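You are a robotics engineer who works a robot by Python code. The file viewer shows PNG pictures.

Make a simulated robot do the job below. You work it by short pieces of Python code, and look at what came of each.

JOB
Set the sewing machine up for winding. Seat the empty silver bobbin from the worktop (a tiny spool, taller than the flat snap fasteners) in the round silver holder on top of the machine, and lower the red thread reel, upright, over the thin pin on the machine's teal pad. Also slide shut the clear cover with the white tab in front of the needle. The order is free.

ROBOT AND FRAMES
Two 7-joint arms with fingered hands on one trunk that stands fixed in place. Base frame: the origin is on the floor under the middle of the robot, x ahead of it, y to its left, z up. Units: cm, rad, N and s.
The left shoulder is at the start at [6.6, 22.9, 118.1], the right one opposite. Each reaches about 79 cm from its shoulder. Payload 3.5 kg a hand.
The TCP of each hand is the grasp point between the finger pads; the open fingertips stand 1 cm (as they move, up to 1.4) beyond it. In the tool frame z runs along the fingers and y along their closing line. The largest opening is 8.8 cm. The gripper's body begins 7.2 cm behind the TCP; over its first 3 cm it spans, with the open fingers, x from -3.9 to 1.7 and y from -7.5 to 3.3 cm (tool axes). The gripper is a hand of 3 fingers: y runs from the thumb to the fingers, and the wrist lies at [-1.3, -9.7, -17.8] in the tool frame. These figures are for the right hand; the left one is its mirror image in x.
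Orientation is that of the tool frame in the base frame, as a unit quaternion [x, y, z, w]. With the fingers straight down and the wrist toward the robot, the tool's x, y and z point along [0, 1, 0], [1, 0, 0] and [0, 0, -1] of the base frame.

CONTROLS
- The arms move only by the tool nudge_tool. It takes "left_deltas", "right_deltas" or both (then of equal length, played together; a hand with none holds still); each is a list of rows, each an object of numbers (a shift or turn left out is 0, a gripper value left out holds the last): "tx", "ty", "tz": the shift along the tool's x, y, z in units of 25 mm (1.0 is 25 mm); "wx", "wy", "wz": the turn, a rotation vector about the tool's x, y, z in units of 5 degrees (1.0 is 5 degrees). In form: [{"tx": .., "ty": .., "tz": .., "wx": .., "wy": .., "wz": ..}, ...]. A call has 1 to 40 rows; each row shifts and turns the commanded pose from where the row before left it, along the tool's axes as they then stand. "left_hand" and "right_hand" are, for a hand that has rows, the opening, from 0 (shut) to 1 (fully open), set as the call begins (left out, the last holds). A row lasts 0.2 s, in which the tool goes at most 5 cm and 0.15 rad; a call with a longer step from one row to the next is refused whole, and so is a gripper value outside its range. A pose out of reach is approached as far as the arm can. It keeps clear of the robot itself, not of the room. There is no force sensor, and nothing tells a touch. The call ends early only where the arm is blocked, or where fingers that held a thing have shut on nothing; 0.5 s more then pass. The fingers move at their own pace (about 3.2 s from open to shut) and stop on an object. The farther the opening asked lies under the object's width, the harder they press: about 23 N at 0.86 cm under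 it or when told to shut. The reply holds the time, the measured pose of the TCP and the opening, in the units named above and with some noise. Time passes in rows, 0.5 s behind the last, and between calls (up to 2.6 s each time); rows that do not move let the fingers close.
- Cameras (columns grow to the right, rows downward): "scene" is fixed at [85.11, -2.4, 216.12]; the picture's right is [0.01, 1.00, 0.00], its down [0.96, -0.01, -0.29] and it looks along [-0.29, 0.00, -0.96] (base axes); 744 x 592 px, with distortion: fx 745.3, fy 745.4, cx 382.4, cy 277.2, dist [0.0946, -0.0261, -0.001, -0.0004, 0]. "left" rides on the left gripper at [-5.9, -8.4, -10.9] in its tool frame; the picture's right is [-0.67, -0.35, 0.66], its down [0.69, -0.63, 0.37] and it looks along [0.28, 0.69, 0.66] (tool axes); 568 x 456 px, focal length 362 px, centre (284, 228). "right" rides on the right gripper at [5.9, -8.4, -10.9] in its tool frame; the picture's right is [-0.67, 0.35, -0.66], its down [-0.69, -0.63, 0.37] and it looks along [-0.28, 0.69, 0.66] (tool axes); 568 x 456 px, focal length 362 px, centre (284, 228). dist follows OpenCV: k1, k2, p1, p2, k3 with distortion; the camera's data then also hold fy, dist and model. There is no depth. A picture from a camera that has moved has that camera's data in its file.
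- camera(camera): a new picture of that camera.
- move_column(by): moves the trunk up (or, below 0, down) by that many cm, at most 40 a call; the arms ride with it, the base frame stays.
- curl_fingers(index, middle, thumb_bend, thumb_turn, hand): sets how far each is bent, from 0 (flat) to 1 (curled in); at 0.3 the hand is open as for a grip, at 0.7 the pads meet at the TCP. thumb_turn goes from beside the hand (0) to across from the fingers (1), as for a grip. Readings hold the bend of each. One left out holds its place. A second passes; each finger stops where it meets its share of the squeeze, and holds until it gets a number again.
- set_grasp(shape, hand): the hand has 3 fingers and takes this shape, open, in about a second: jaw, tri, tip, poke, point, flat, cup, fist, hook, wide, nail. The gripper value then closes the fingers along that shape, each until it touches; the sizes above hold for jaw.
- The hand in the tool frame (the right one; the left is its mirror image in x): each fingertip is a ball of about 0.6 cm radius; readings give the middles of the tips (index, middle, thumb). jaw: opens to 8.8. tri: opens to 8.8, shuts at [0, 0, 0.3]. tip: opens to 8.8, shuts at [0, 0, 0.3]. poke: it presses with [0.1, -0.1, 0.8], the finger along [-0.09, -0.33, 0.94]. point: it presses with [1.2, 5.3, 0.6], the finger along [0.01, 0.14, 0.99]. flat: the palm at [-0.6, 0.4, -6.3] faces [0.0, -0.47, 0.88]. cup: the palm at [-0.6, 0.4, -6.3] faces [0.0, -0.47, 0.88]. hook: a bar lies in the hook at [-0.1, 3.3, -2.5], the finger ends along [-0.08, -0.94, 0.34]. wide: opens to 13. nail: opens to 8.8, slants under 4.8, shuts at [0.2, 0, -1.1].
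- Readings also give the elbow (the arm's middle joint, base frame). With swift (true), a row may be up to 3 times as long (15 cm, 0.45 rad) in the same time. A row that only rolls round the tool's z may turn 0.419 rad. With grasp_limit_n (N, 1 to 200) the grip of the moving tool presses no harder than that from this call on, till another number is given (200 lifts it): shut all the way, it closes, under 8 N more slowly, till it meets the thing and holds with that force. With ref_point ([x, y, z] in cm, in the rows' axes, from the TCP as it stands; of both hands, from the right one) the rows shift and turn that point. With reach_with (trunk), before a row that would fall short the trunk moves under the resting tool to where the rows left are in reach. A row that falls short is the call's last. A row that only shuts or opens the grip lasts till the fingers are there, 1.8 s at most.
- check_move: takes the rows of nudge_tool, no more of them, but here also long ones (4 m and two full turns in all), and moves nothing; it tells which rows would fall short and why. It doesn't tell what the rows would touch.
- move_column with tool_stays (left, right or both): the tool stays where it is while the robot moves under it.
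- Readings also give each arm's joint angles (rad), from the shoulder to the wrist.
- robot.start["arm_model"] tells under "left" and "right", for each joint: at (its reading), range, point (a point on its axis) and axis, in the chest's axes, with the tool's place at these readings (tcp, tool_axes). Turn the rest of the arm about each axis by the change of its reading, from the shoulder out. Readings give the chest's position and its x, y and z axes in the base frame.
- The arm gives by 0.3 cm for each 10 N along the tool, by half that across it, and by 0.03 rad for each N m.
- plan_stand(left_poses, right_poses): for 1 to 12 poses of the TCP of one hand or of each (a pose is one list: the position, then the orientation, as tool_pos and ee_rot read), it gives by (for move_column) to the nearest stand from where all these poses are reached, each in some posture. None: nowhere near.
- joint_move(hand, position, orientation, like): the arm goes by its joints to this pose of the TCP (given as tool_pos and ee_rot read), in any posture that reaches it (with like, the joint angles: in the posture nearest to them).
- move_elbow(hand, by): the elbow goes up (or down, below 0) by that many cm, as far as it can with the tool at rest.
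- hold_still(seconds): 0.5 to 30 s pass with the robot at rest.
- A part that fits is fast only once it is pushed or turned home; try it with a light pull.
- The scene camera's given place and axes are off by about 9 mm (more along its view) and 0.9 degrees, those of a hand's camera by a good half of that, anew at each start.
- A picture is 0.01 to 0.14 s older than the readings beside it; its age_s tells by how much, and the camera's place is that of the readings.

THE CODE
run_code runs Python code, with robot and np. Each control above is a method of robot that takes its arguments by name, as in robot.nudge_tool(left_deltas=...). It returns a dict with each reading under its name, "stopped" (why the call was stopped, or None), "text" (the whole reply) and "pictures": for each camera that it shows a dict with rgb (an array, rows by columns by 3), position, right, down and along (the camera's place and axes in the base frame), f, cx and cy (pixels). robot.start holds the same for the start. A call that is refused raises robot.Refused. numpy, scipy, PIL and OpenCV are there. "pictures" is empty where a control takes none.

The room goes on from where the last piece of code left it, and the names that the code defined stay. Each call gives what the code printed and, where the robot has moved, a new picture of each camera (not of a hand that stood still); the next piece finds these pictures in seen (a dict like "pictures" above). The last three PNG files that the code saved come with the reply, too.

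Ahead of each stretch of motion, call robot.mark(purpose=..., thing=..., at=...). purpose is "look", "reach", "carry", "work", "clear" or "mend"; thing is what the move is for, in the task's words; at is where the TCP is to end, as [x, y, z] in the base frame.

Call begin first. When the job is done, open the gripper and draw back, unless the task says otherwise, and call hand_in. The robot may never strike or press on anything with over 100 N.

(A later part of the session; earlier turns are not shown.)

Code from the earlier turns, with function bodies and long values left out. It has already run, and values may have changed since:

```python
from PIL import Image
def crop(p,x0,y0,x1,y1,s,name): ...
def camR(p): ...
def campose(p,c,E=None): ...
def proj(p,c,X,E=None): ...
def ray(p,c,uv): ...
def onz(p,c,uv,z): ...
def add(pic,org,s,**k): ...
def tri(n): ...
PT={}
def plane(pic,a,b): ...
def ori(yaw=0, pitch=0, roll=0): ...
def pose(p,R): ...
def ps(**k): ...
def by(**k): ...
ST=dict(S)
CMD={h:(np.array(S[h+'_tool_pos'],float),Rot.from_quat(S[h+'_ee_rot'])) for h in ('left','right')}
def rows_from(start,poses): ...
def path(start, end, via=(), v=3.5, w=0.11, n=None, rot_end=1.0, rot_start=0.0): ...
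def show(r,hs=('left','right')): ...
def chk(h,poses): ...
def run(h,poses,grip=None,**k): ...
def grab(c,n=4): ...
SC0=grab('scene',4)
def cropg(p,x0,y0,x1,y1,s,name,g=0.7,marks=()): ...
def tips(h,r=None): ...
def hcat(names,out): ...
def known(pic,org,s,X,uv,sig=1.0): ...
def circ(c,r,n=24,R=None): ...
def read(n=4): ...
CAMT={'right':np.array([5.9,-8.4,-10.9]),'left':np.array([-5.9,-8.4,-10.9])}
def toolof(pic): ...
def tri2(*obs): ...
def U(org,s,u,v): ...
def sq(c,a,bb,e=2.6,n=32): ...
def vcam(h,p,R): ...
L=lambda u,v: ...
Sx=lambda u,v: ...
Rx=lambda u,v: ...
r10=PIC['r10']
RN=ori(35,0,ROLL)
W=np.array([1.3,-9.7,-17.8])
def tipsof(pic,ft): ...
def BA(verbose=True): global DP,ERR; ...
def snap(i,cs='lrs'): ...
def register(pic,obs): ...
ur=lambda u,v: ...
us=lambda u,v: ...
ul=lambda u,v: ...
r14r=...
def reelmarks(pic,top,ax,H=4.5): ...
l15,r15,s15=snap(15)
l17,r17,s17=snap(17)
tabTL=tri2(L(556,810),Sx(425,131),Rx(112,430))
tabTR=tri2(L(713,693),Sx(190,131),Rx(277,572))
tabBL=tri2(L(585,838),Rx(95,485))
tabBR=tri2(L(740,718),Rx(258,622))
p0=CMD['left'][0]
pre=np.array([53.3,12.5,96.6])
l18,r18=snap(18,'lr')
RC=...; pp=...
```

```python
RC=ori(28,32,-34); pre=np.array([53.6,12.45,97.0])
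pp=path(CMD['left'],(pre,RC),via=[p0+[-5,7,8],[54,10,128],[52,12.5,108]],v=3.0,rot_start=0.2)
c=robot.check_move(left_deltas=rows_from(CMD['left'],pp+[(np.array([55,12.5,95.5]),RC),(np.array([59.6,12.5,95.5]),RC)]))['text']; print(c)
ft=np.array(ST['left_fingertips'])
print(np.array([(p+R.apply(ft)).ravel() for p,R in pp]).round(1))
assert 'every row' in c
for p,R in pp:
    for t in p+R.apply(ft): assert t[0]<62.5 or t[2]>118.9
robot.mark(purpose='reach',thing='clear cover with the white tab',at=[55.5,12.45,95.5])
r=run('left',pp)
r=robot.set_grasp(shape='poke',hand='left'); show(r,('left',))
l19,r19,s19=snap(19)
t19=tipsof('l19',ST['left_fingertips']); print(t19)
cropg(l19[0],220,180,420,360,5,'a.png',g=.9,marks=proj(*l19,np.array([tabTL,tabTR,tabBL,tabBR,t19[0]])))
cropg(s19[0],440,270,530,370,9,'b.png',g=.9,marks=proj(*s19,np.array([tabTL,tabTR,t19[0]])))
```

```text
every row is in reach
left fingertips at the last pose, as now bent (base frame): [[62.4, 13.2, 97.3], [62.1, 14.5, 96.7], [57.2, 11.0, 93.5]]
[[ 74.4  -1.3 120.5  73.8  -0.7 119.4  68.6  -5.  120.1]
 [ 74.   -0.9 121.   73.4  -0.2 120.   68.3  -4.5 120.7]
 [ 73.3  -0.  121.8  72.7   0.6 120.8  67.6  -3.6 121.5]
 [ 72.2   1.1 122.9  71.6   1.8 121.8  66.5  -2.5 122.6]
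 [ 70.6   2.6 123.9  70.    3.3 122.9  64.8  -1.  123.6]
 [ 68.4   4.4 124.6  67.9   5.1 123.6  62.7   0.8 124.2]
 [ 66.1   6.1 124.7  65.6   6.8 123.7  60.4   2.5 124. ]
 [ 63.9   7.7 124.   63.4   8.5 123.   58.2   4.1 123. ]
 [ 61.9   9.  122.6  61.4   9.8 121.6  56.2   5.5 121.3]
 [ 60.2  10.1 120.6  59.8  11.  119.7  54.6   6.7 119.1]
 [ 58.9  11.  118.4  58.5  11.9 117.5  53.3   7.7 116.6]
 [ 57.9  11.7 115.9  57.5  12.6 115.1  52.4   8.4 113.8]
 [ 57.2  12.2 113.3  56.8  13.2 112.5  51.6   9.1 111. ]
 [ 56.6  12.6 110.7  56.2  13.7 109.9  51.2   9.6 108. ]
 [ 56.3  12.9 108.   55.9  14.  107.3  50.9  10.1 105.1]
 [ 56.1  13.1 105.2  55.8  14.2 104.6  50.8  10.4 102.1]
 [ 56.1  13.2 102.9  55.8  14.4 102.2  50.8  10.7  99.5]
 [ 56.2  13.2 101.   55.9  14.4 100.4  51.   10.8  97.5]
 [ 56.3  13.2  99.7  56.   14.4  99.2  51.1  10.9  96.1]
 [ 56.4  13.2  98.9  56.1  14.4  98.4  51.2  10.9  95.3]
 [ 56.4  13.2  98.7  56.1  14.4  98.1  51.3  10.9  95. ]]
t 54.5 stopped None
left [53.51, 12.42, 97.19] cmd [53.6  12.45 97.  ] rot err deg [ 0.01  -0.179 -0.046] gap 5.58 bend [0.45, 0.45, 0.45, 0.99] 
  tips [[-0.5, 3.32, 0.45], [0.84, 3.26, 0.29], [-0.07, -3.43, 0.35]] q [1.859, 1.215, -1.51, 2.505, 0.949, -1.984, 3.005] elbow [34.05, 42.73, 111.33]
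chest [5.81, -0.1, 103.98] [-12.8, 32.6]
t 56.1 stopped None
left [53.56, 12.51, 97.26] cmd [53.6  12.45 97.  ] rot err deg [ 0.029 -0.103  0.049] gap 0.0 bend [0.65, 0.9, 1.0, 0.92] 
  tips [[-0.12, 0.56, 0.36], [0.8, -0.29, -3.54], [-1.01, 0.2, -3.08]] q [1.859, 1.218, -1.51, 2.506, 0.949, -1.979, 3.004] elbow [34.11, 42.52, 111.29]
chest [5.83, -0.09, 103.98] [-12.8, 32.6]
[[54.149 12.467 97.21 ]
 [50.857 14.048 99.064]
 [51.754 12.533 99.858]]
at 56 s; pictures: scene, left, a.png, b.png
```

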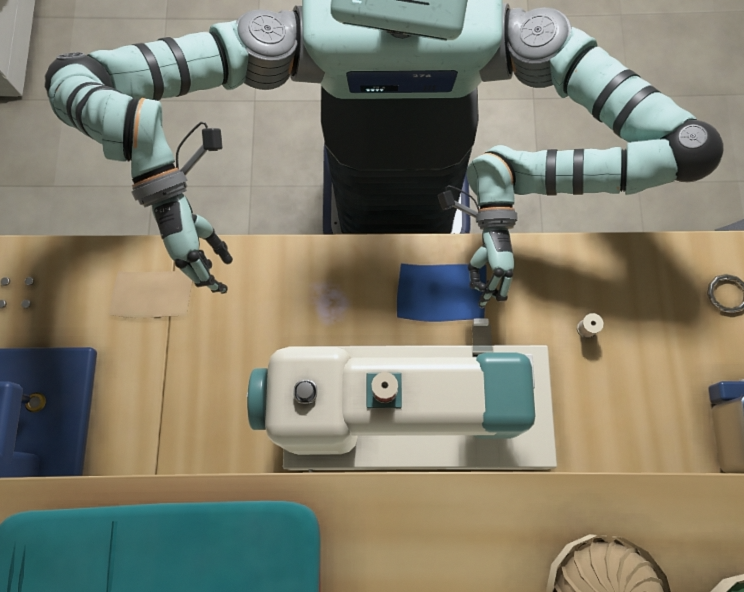

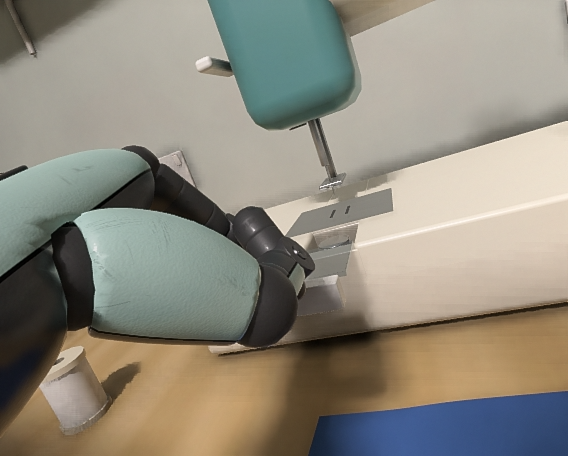

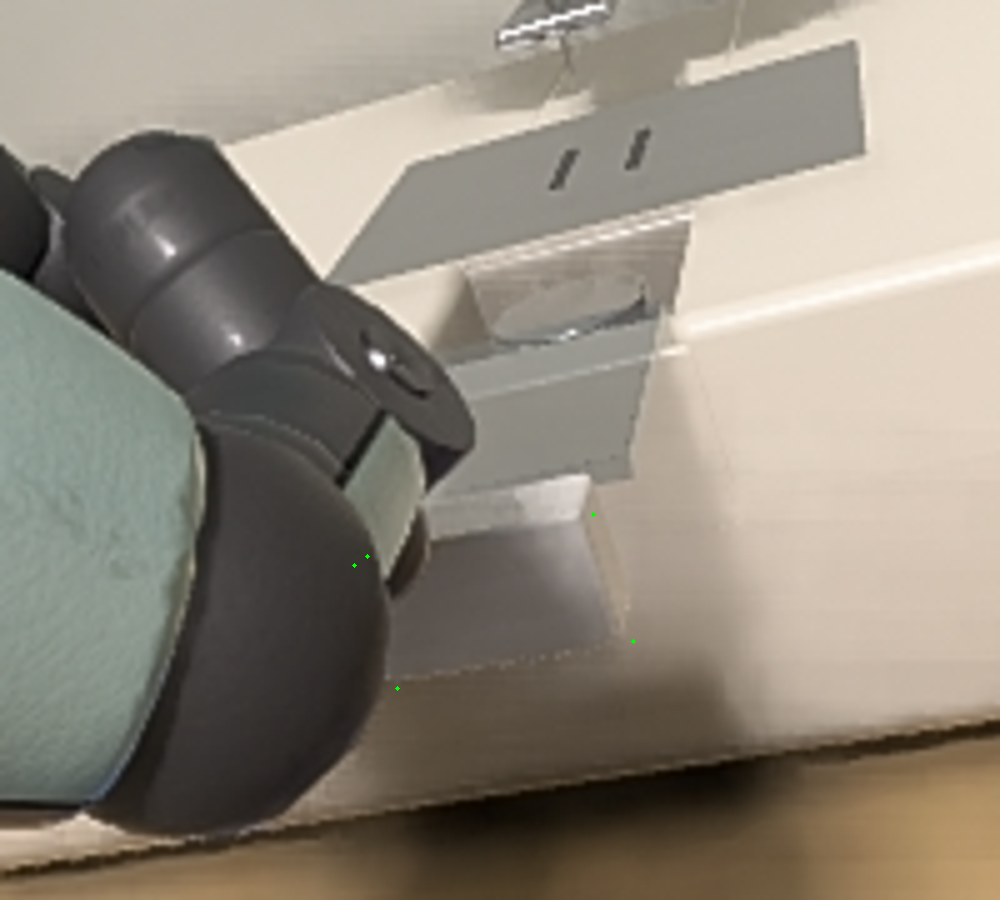

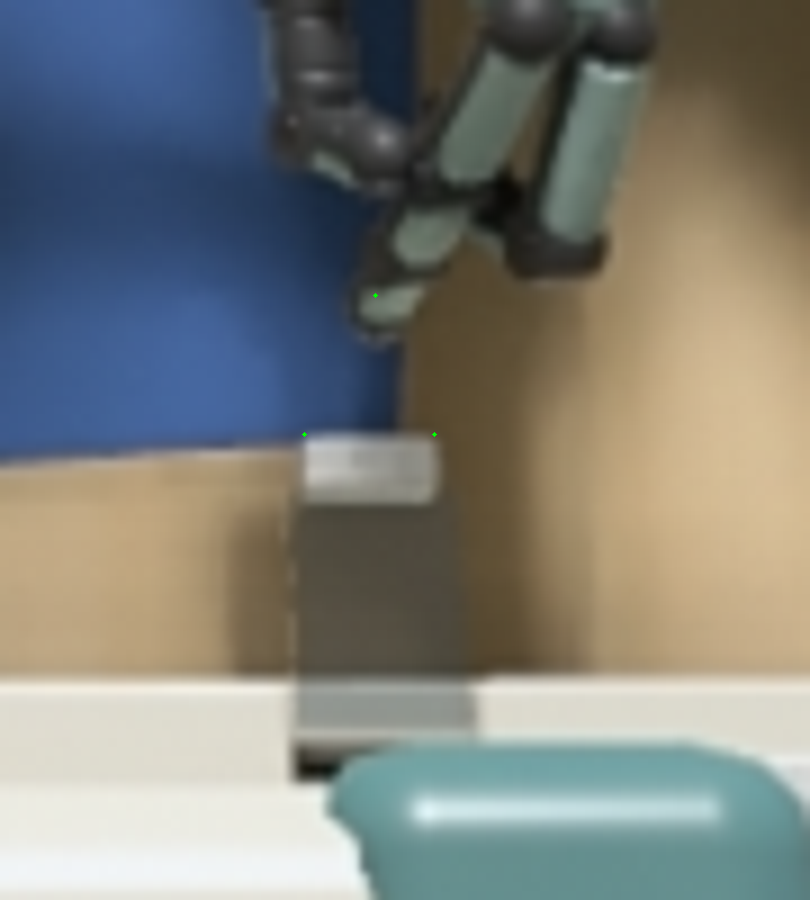

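```python
pts=[[53.75,12.43,96.6],[54.1,12.42,95.85],[54.6,12.4,95.4],[55.15,12.4,95.3]]+[[x,12.4,95.3] for x in (55.7,56.3,56.9,57.5,58.05,58.5,58.8)]
pp=[(np.array(p),RC) for p in pts]
c=robot.check_move(left_deltas=rows_from(CMD['left'],pp))['text']; print(c)
assert 'every row' in c
robot.mark(purpose='work',thing='clear cover with the white tab',at=[58.9,12.4,95.3])
r=run('left',pp)
l20,r20,s20=snap(20)
t20=tipsof('l20',ST['left_fingertips']); print(t20)
cropg(l20[0],250,180,450,340,6,'a.png',g=1)
cropg(s20[0],440,290,530,370,10,'b.png',g=.9,marks=proj(*s20,np.array([tabTL,tabTR,t20[0]])))
```

```text
every row is in reach
left fingertips at the last pose, as now bent (base frame): [[59.5, 12.4, 95.4], [56.1, 13.9, 97.3], [57.0, 12.4, 98.1]]
t 59.4 stopped None
left [58.79, 12.29, 95.43] cmd [58.8 12.4 95.3] rot err deg [ 0.029 -0.103  0.049] gap 0.0 bend [0.7, 0.93, 1.0, 1.0] 
  tips [[-0.18, 0.16, 0.25], [0.73, -0.29, -3.88], [-0.5, -0.29, -3.51]] q [1.583, 1.147, -1.274, 2.302, 0.763, -1.808, 2.733] elbow [34.86, 42.88, 105.46]
chest [5.72, -0.04, 104.24] [-12.8, 32.6]
[[59.045 12.09  95.389]
 [55.9   13.882 97.622]
 [56.3   12.705 97.945]]
at 59 s; pictures: scene, left, a.png, b.png
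```

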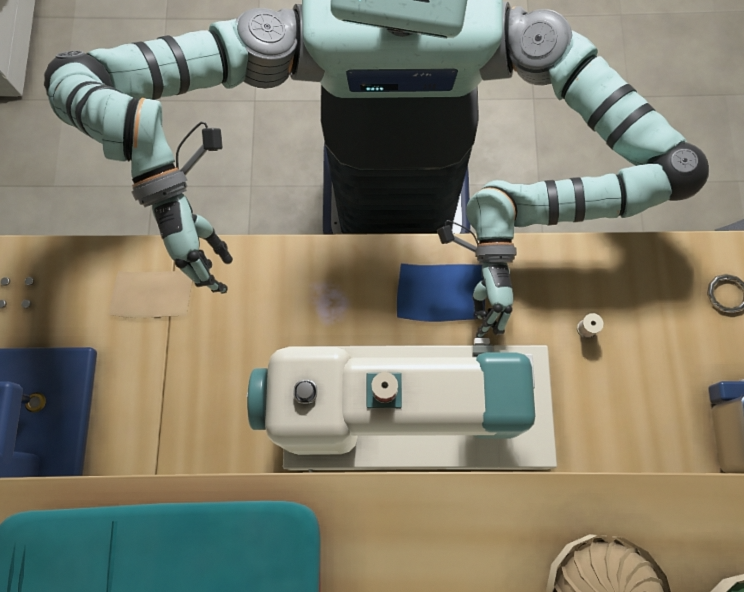

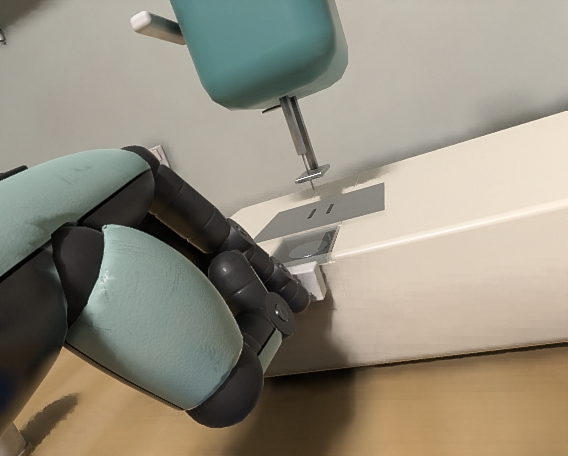

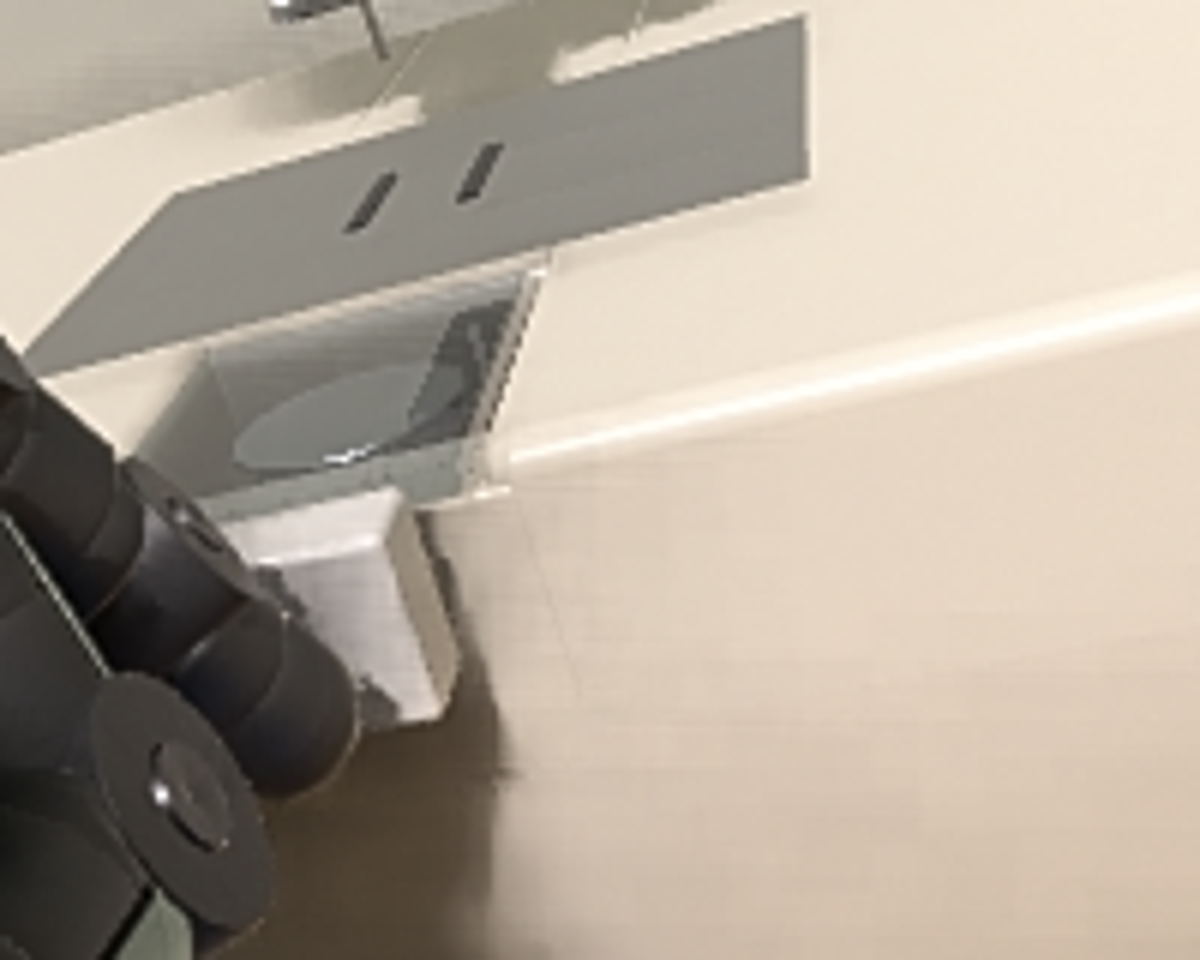

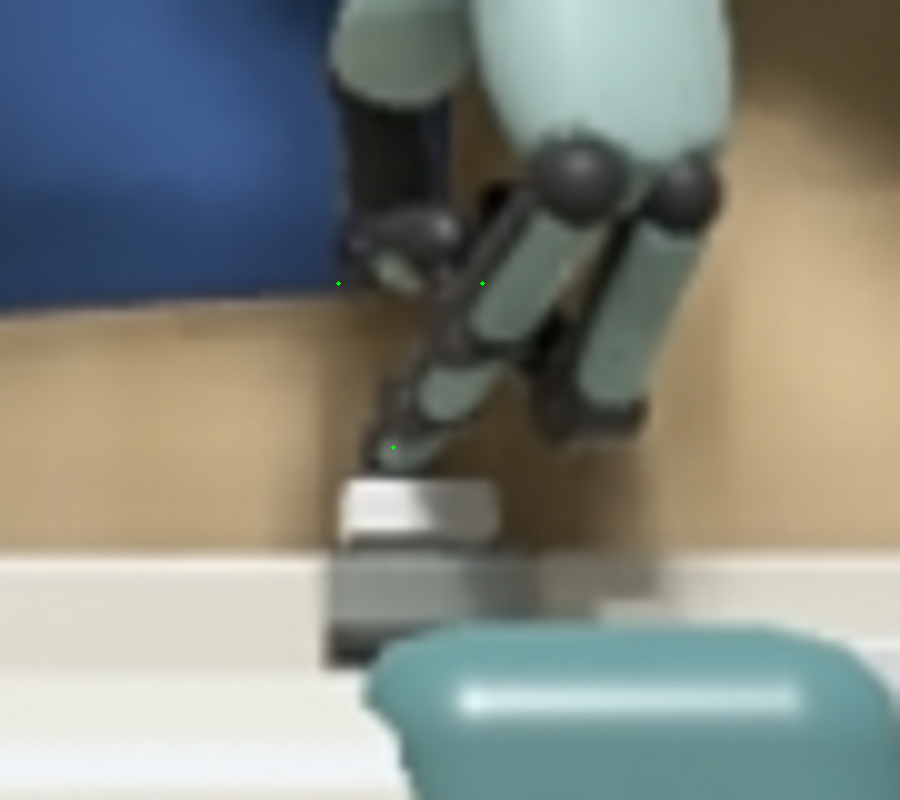

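```python
print(onz(*s20,U((440,290),10,420,478),96.05))
robot.mark(purpose='work',thing='clear cover with the white tab',at=[59.4,12.4,95.3])
r=run('left',[(np.array([x,12.42,95.3]),RC) for x in (59.15,59.42)])
l21,s21=snap(21,'ls')
t21=tipsof('l21',ST['left_fingertips']); print(t21)
cropg(l21[0],250,180,450,340,6,'a.png',g=1)
cropg(s21[0],440,290,530,370,10,'b.png',g=.9,marks=proj(*s20,np.array([tabTL,tabTR,t21[0]])))
```

```text
[59.702 12.413 96.05 ]
t 60.1 stopped None
left [59.25, 12.38, 95.46] cmd [59.42 12.42 95.3 ] rot err deg [-0.013 -0.032 -0.08 ] gap 0.0 bend [0.72, 0.93, 1.0, 1.0] 
  tips [[-0.27, 0.0, 0.22], [0.73, -0.29, -3.88], [-0.5, -0.29, -3.51]] q [1.583, 1.147, -1.274, 2.283, 0.75, -1.78, 2.716] elbow [34.71, 42.68, 105.58]
chest [5.67, -0.04, 104.24] [-12.8, 32.6]
[[59.384 12.16  95.486]
 [56.366 14.089 97.736]
 [56.767 12.912 98.061]]
at 60 s; pictures: scene, left, a.png, b.png
```

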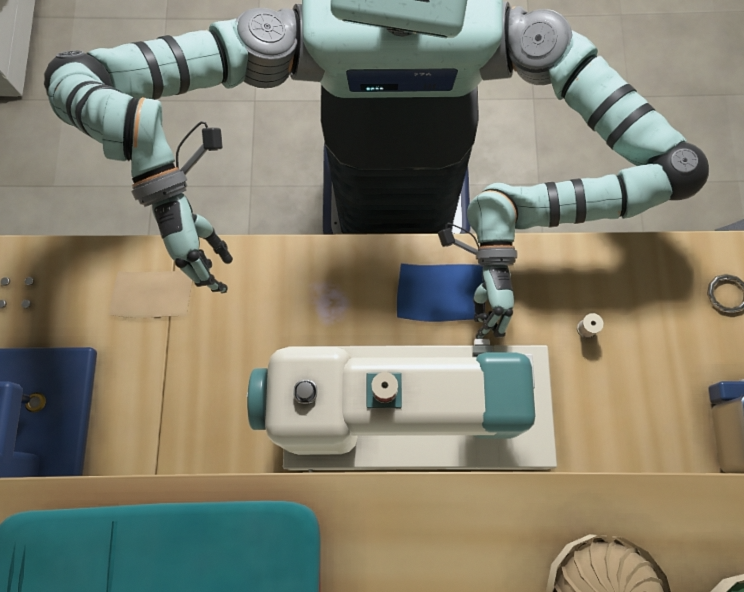

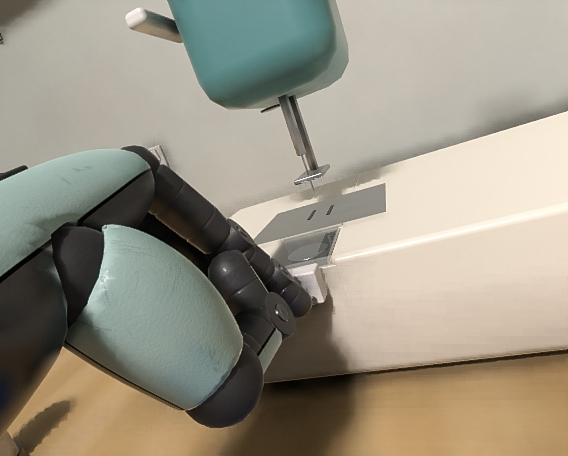

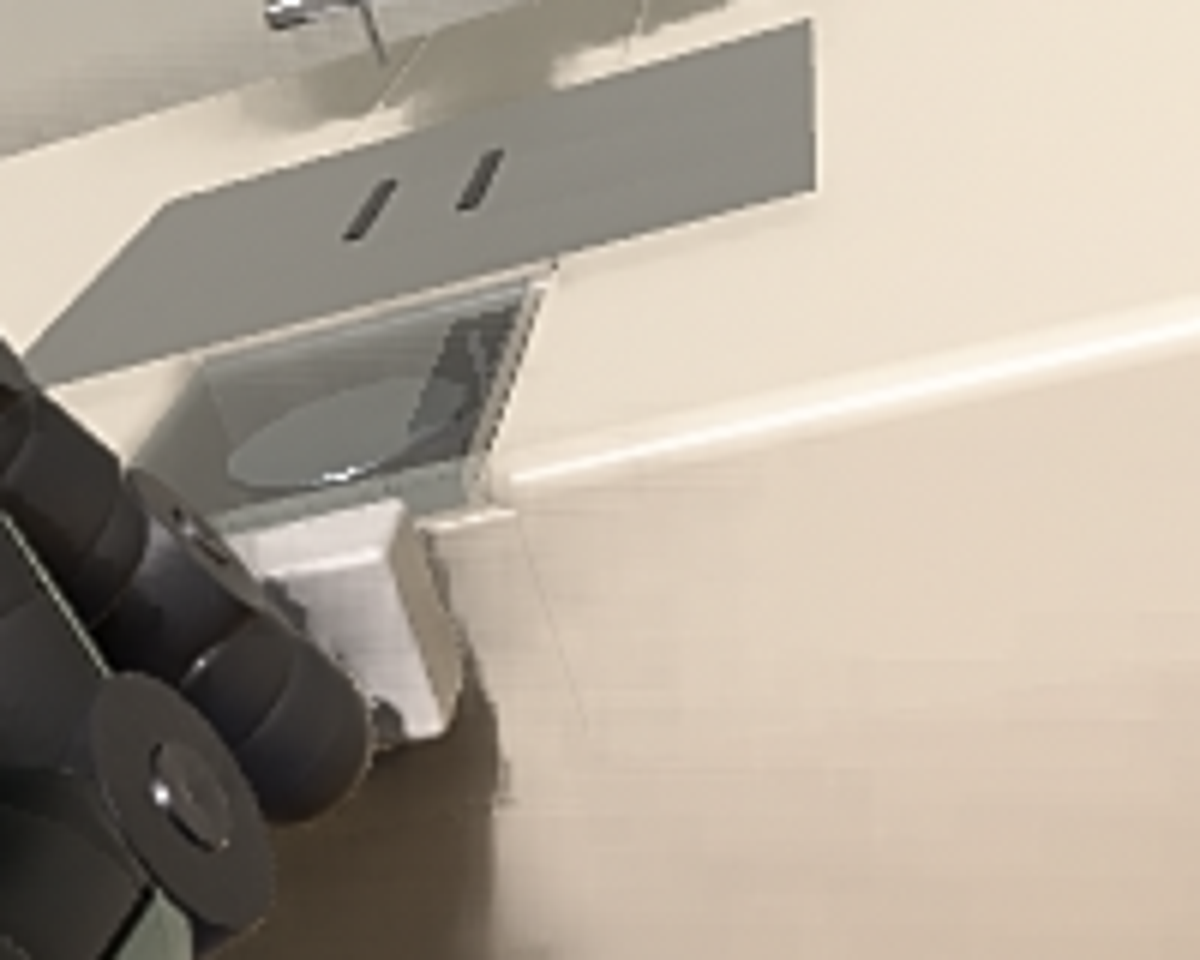

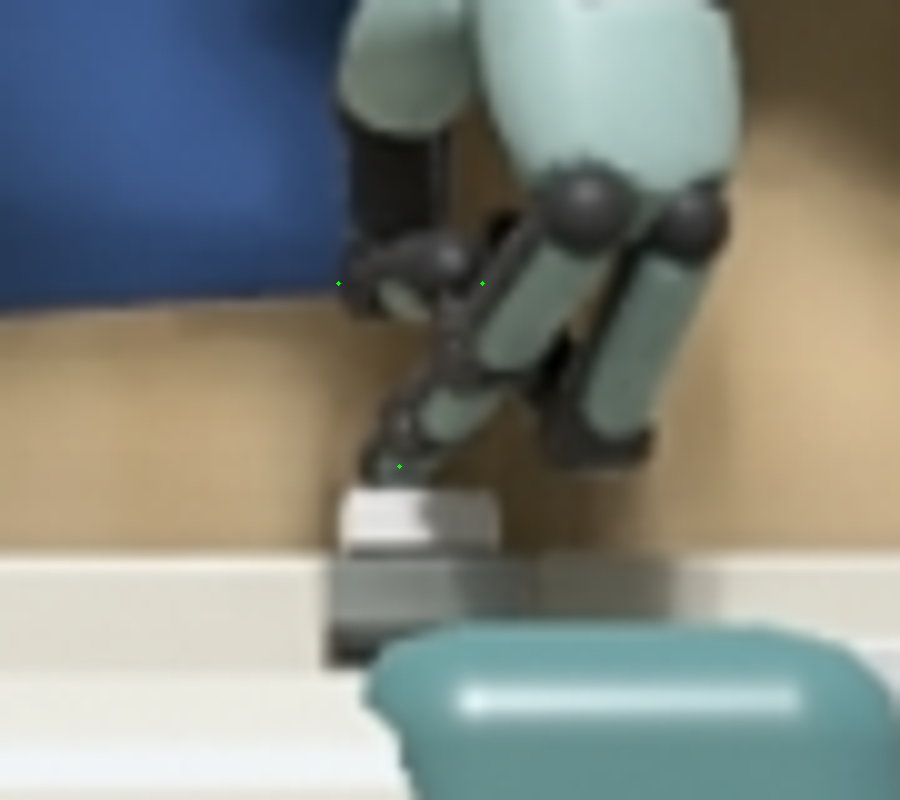

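```python
r=run('left',[(np.array([59.8,12.45,95.3]),RC)])
l22,s22=snap(22,'ls')
cropg(l22[0],250,180,450,340,6,'a.png',g=1)
cropg(s22[0],440,290,530,370,10,'b.png',g=.9)
for s in (s20,s21,s22): print(s[0]['rgb'][334:349,476:480].mean((1,2)).round(), s[0]['rgb'][342:349,450:465].mean((1,2)).round())
```

```text
t 60.7 stopped None
left [59.58, 12.57, 95.51] cmd [59.8  12.45 95.3 ] rot err deg [-0.013 -0.032 -0.08 ] gap 0.0 bend [0.73, 0.93, 1.0, 1.0] 
  tips [[-0.32, -0.44, 0.17], [0.73, -0.29, -3.88], [-0.5, -0.29, -3.51]] q [1.583, 1.147, -1.274, 2.271, 0.745, -1.765, 2.705] elbow [34.71, 42.68, 105.58]
chest [5.63, -0.03, 104.22] [-12.8, 32.6]
[ 69.  77.  61.  78. 225. 227. 222. 224. 228. 121.  73. 113. 140. 130. 128.] [150. 147. 148. 182. 232. 218. 213.]
[ 53.  51.  62.  60.  89. 204. 225. 221. 222. 222. 142.  90. 126. 122. 121.] [150. 147. 148. 182. 231. 218. 212.]
[ 52.  45.  59.  71.  94. 196. 220. 216. 217. 217. 142.  91. 126. 122. 121.] [150. 148. 148. 182. 232. 219. 212.]
at 61 s; pictures: scene, left, a.png, b.png
```

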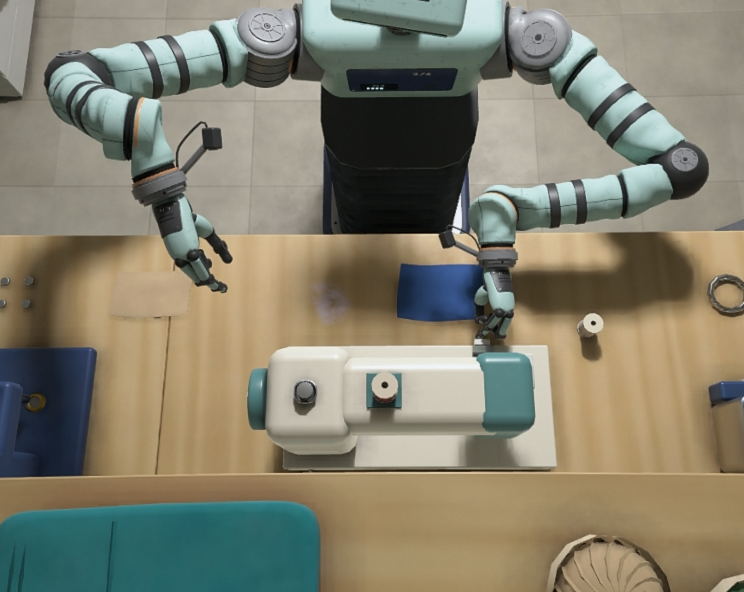

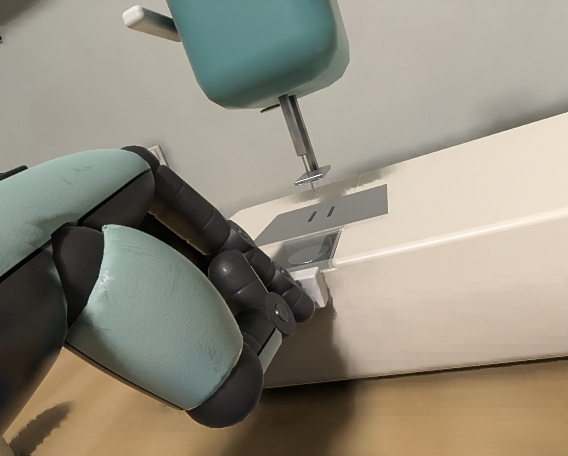

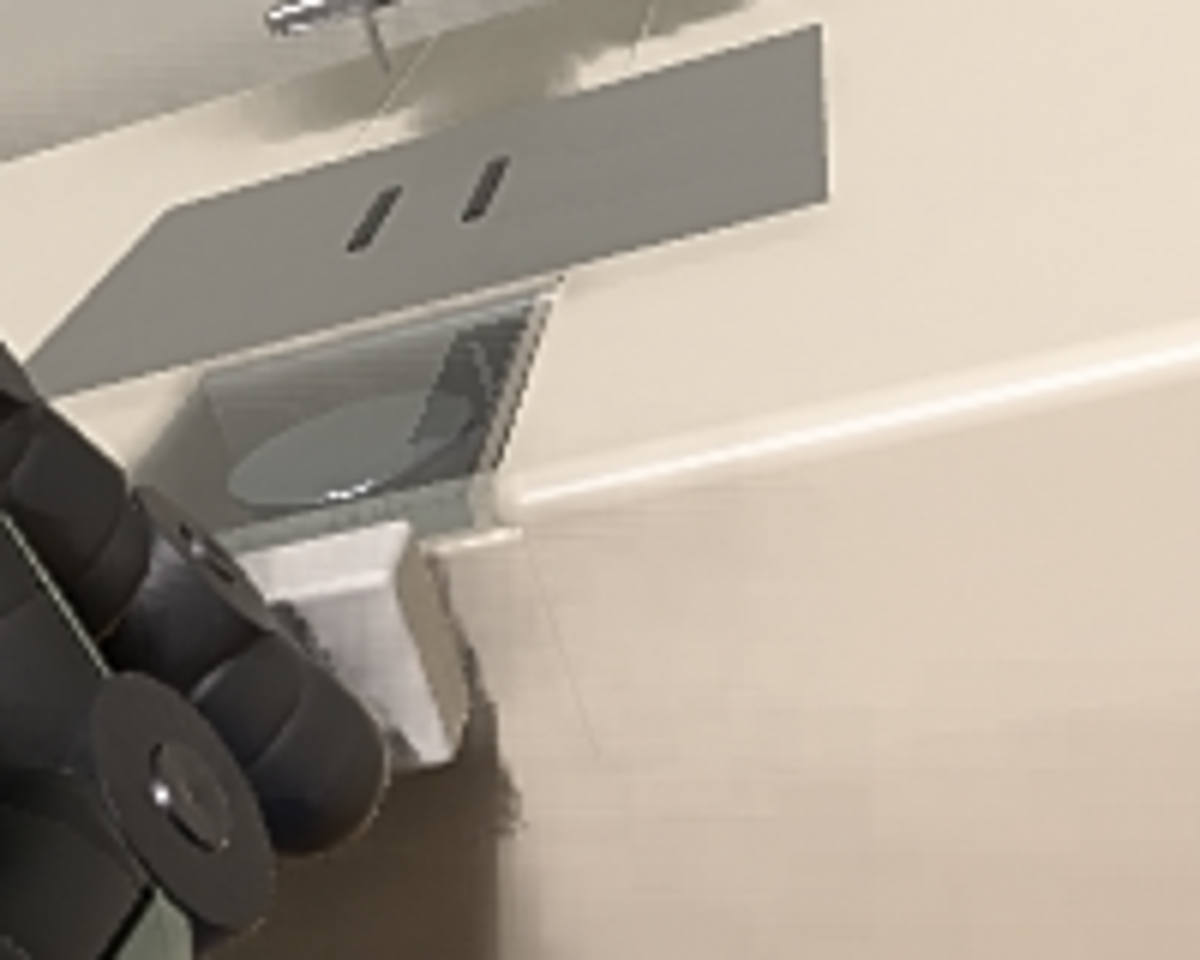

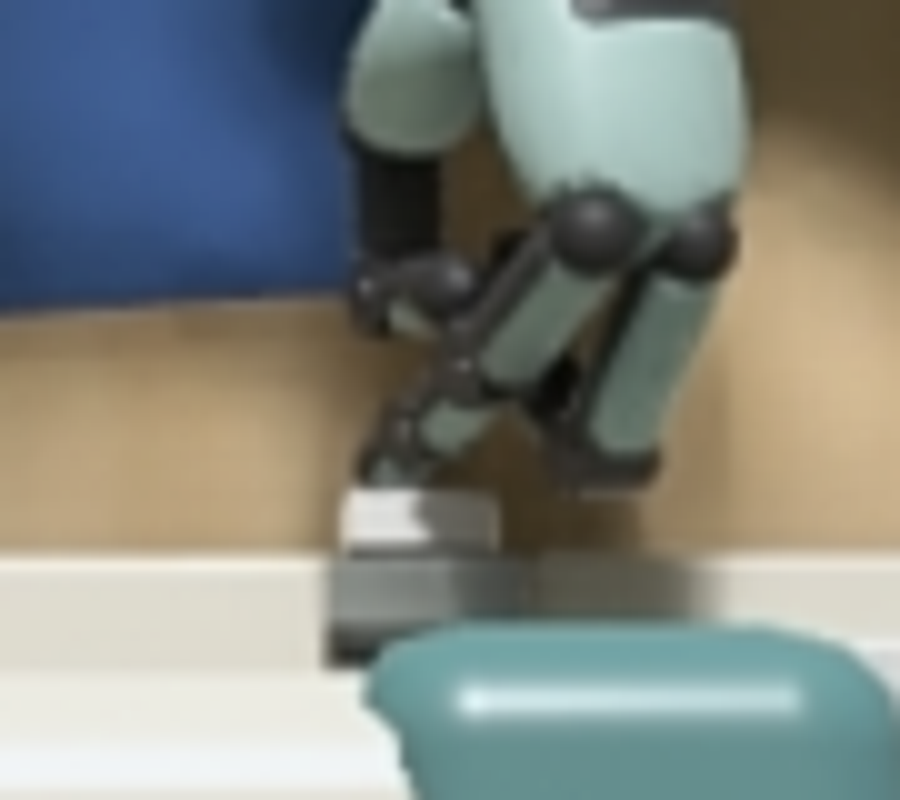

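```python
p0=CMD['left'][0]; e=np.array([53.5,17,106.]); RE=ori(18,22,-28)
pp=path(CMD['left'],(e,RE),via=[p0+[-6,0,0]],v=2.2,rot_start=0.2)
c=robot.check_move(left_deltas=rows_from(CMD['left'],pp))['text']; print(c)
assert 'every row' in c
robot.mark(purpose='clear',thing='clear cover with the white tab',at=e.tolist())
r=run('left',pp)
r=robot.set_grasp(shape='jaw',hand='left'); show(r)
l23,r23,s23=snap(23)
print(s23[0]['rgb'][334:349,476:480].mean((1,2)).round())
cropg(r23[0],20,80,260,440,3,'c1.png',g=.9); cropg(r10[0],20,80,260,440,3,'c2.png',g=.9); hcat(['c1.png','c2.png'],'a.png')
Image.fromarray(np.clip(np.abs(s23[0]['rgb']-SC0['rgb'])*3,0,255).astype(np.uint8)).save('b.png')
```

```text
every row is in reach
left fingertips at the last pose, as now bent (base frame): [[53.2, 16.5, 105.9], [51.3, 18.9, 108.8], [51.7, 17.6, 109.0]]
t 63.0 stopped None
left [53.44, 16.85, 105.94] cmd [ 53.5  17.  106. ] rot err deg [-0.044 -0.161  0.099] gap 0.0 bend [0.71, 0.93, 1.0, 1.0] 
  tips [[-0.26, -0.08, 0.25], [0.77, -0.32, -3.99], [-0.5, -0.29, -3.51]] q [1.799, 1.522, -1.033, 2.386, 1.367, -1.515, 2.295] elbow [26.46, 48.26, 113.66]
chest [5.82, -0.17, 104.15] [-12.8, 32.6]
t 63.9 stopped None
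left [53.46, 16.86, 105.91] cmd [ 53.5  17.  106. ] rot err deg [-0.044 -0.161  0.099] gap 7.99 bend [0.32, 0.36, 0.33, 0.97] 
  tips [[-0.46, 4.67, 0.34], [0.88, 4.36, 0.33], [0.02, -4.74, 0.19]] q [1.799, 1.522, -1.033, 2.386, 1.365, -1.515, 2.297] elbow [26.64, 48.42, 113.38]
right [56.82, -23.77, 122.79] cmd [ 56.65 -23.94 122.93] rot err deg [-0.018  0.343 -0.007] gap 3.55 bend [0.54, 0.93, 0.54, 1.0] 
  tips [[-0.02, 2.3, 0.32], [-0.72, -0.31, -4.0], [0.02, -2.35, 0.32]] q [1.97, 1.546, -0.853, 1.712, -1.88, 1.388, -2.663] elbow [25.08, -48.1, 116.23]
chest [5.82, -0.16, 104.15] [-12.8, 32.6]
[162. 159. 157. 156. 166. 215. 227. 226. 228. 228. 151.  99. 132. 127. 128.]
at 64 s; pictures: scene, left, a.png, b.png
```

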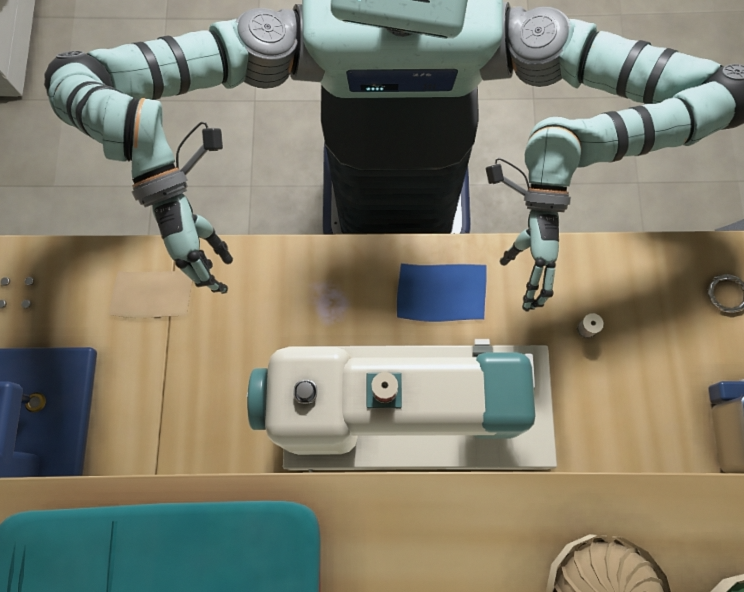

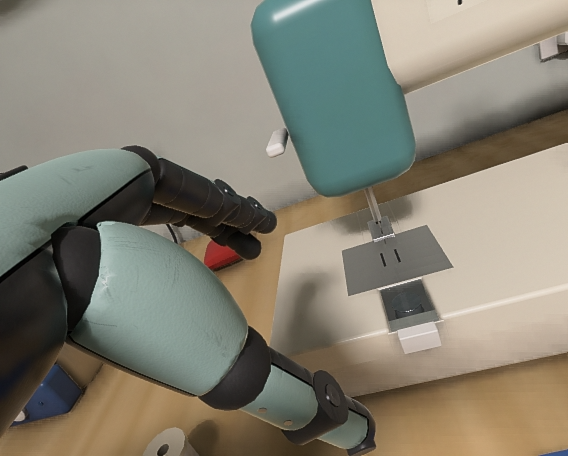

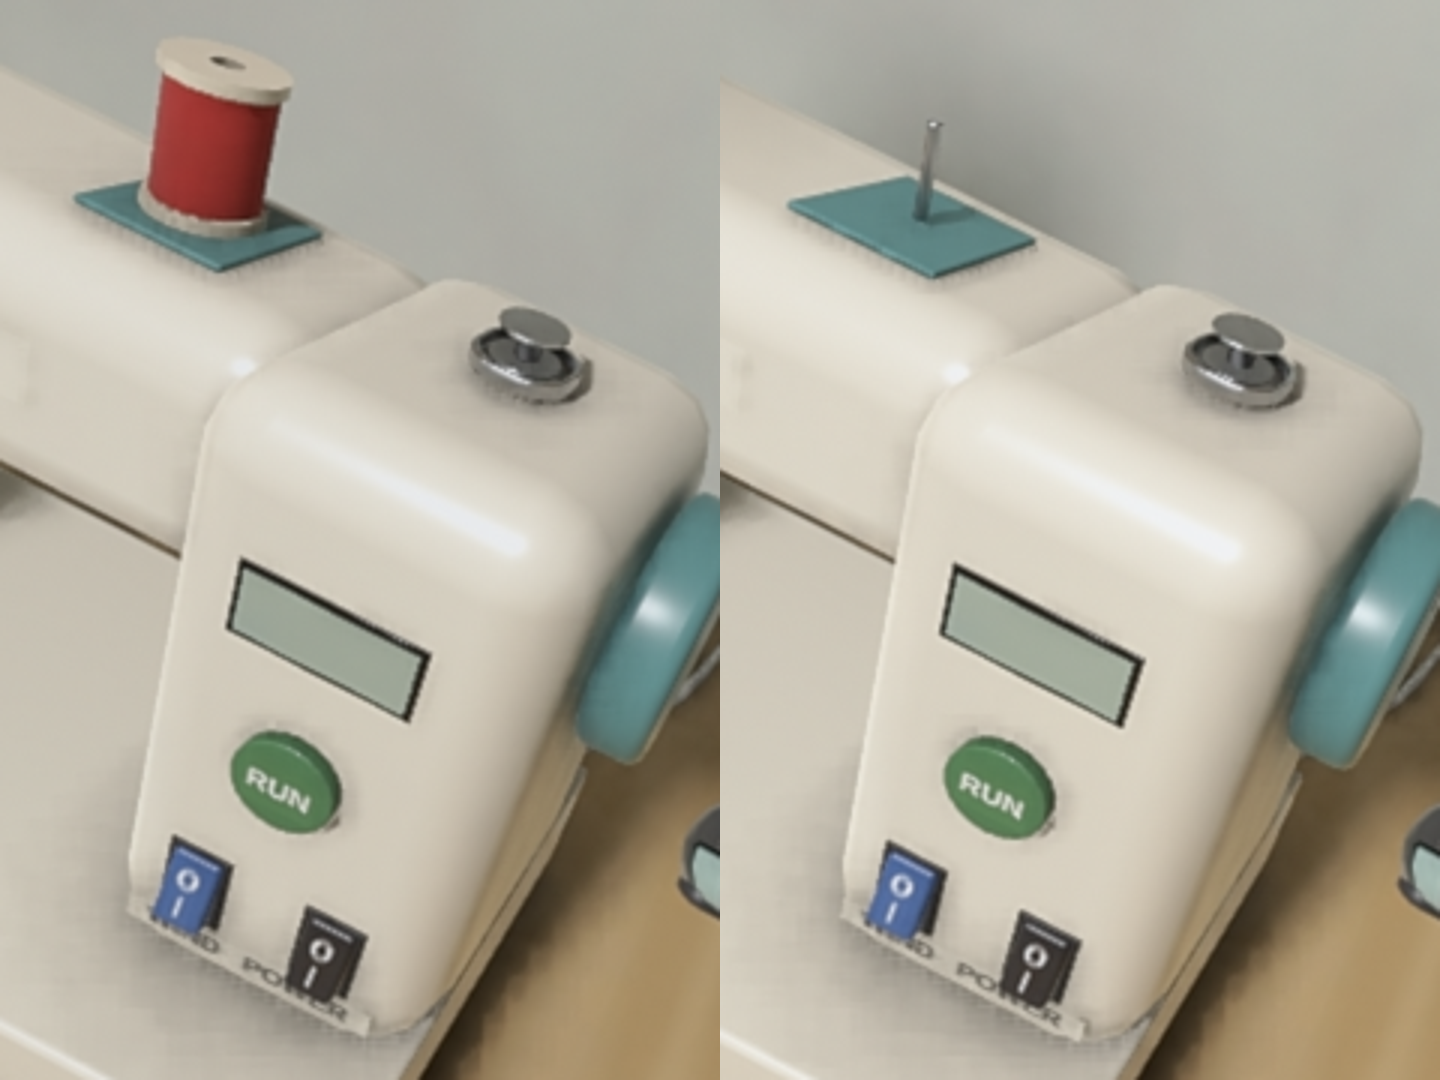

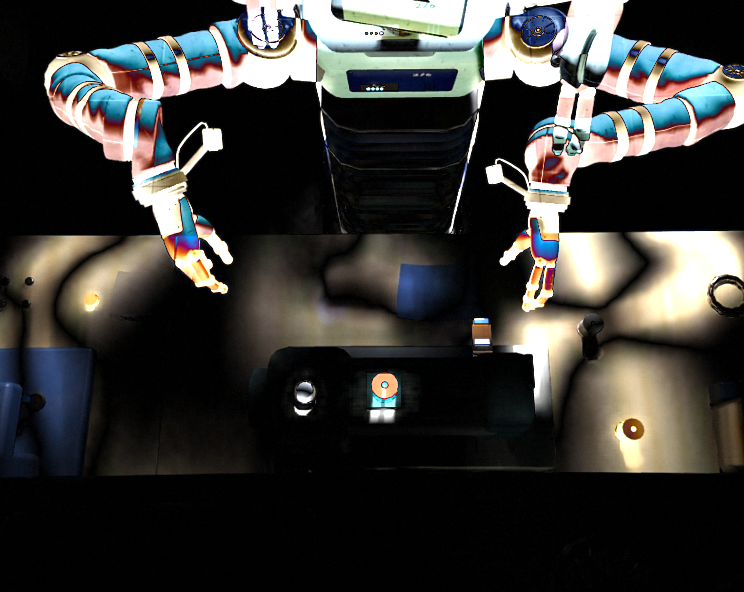

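Request:
hand_in()

```text
Handed in.
```

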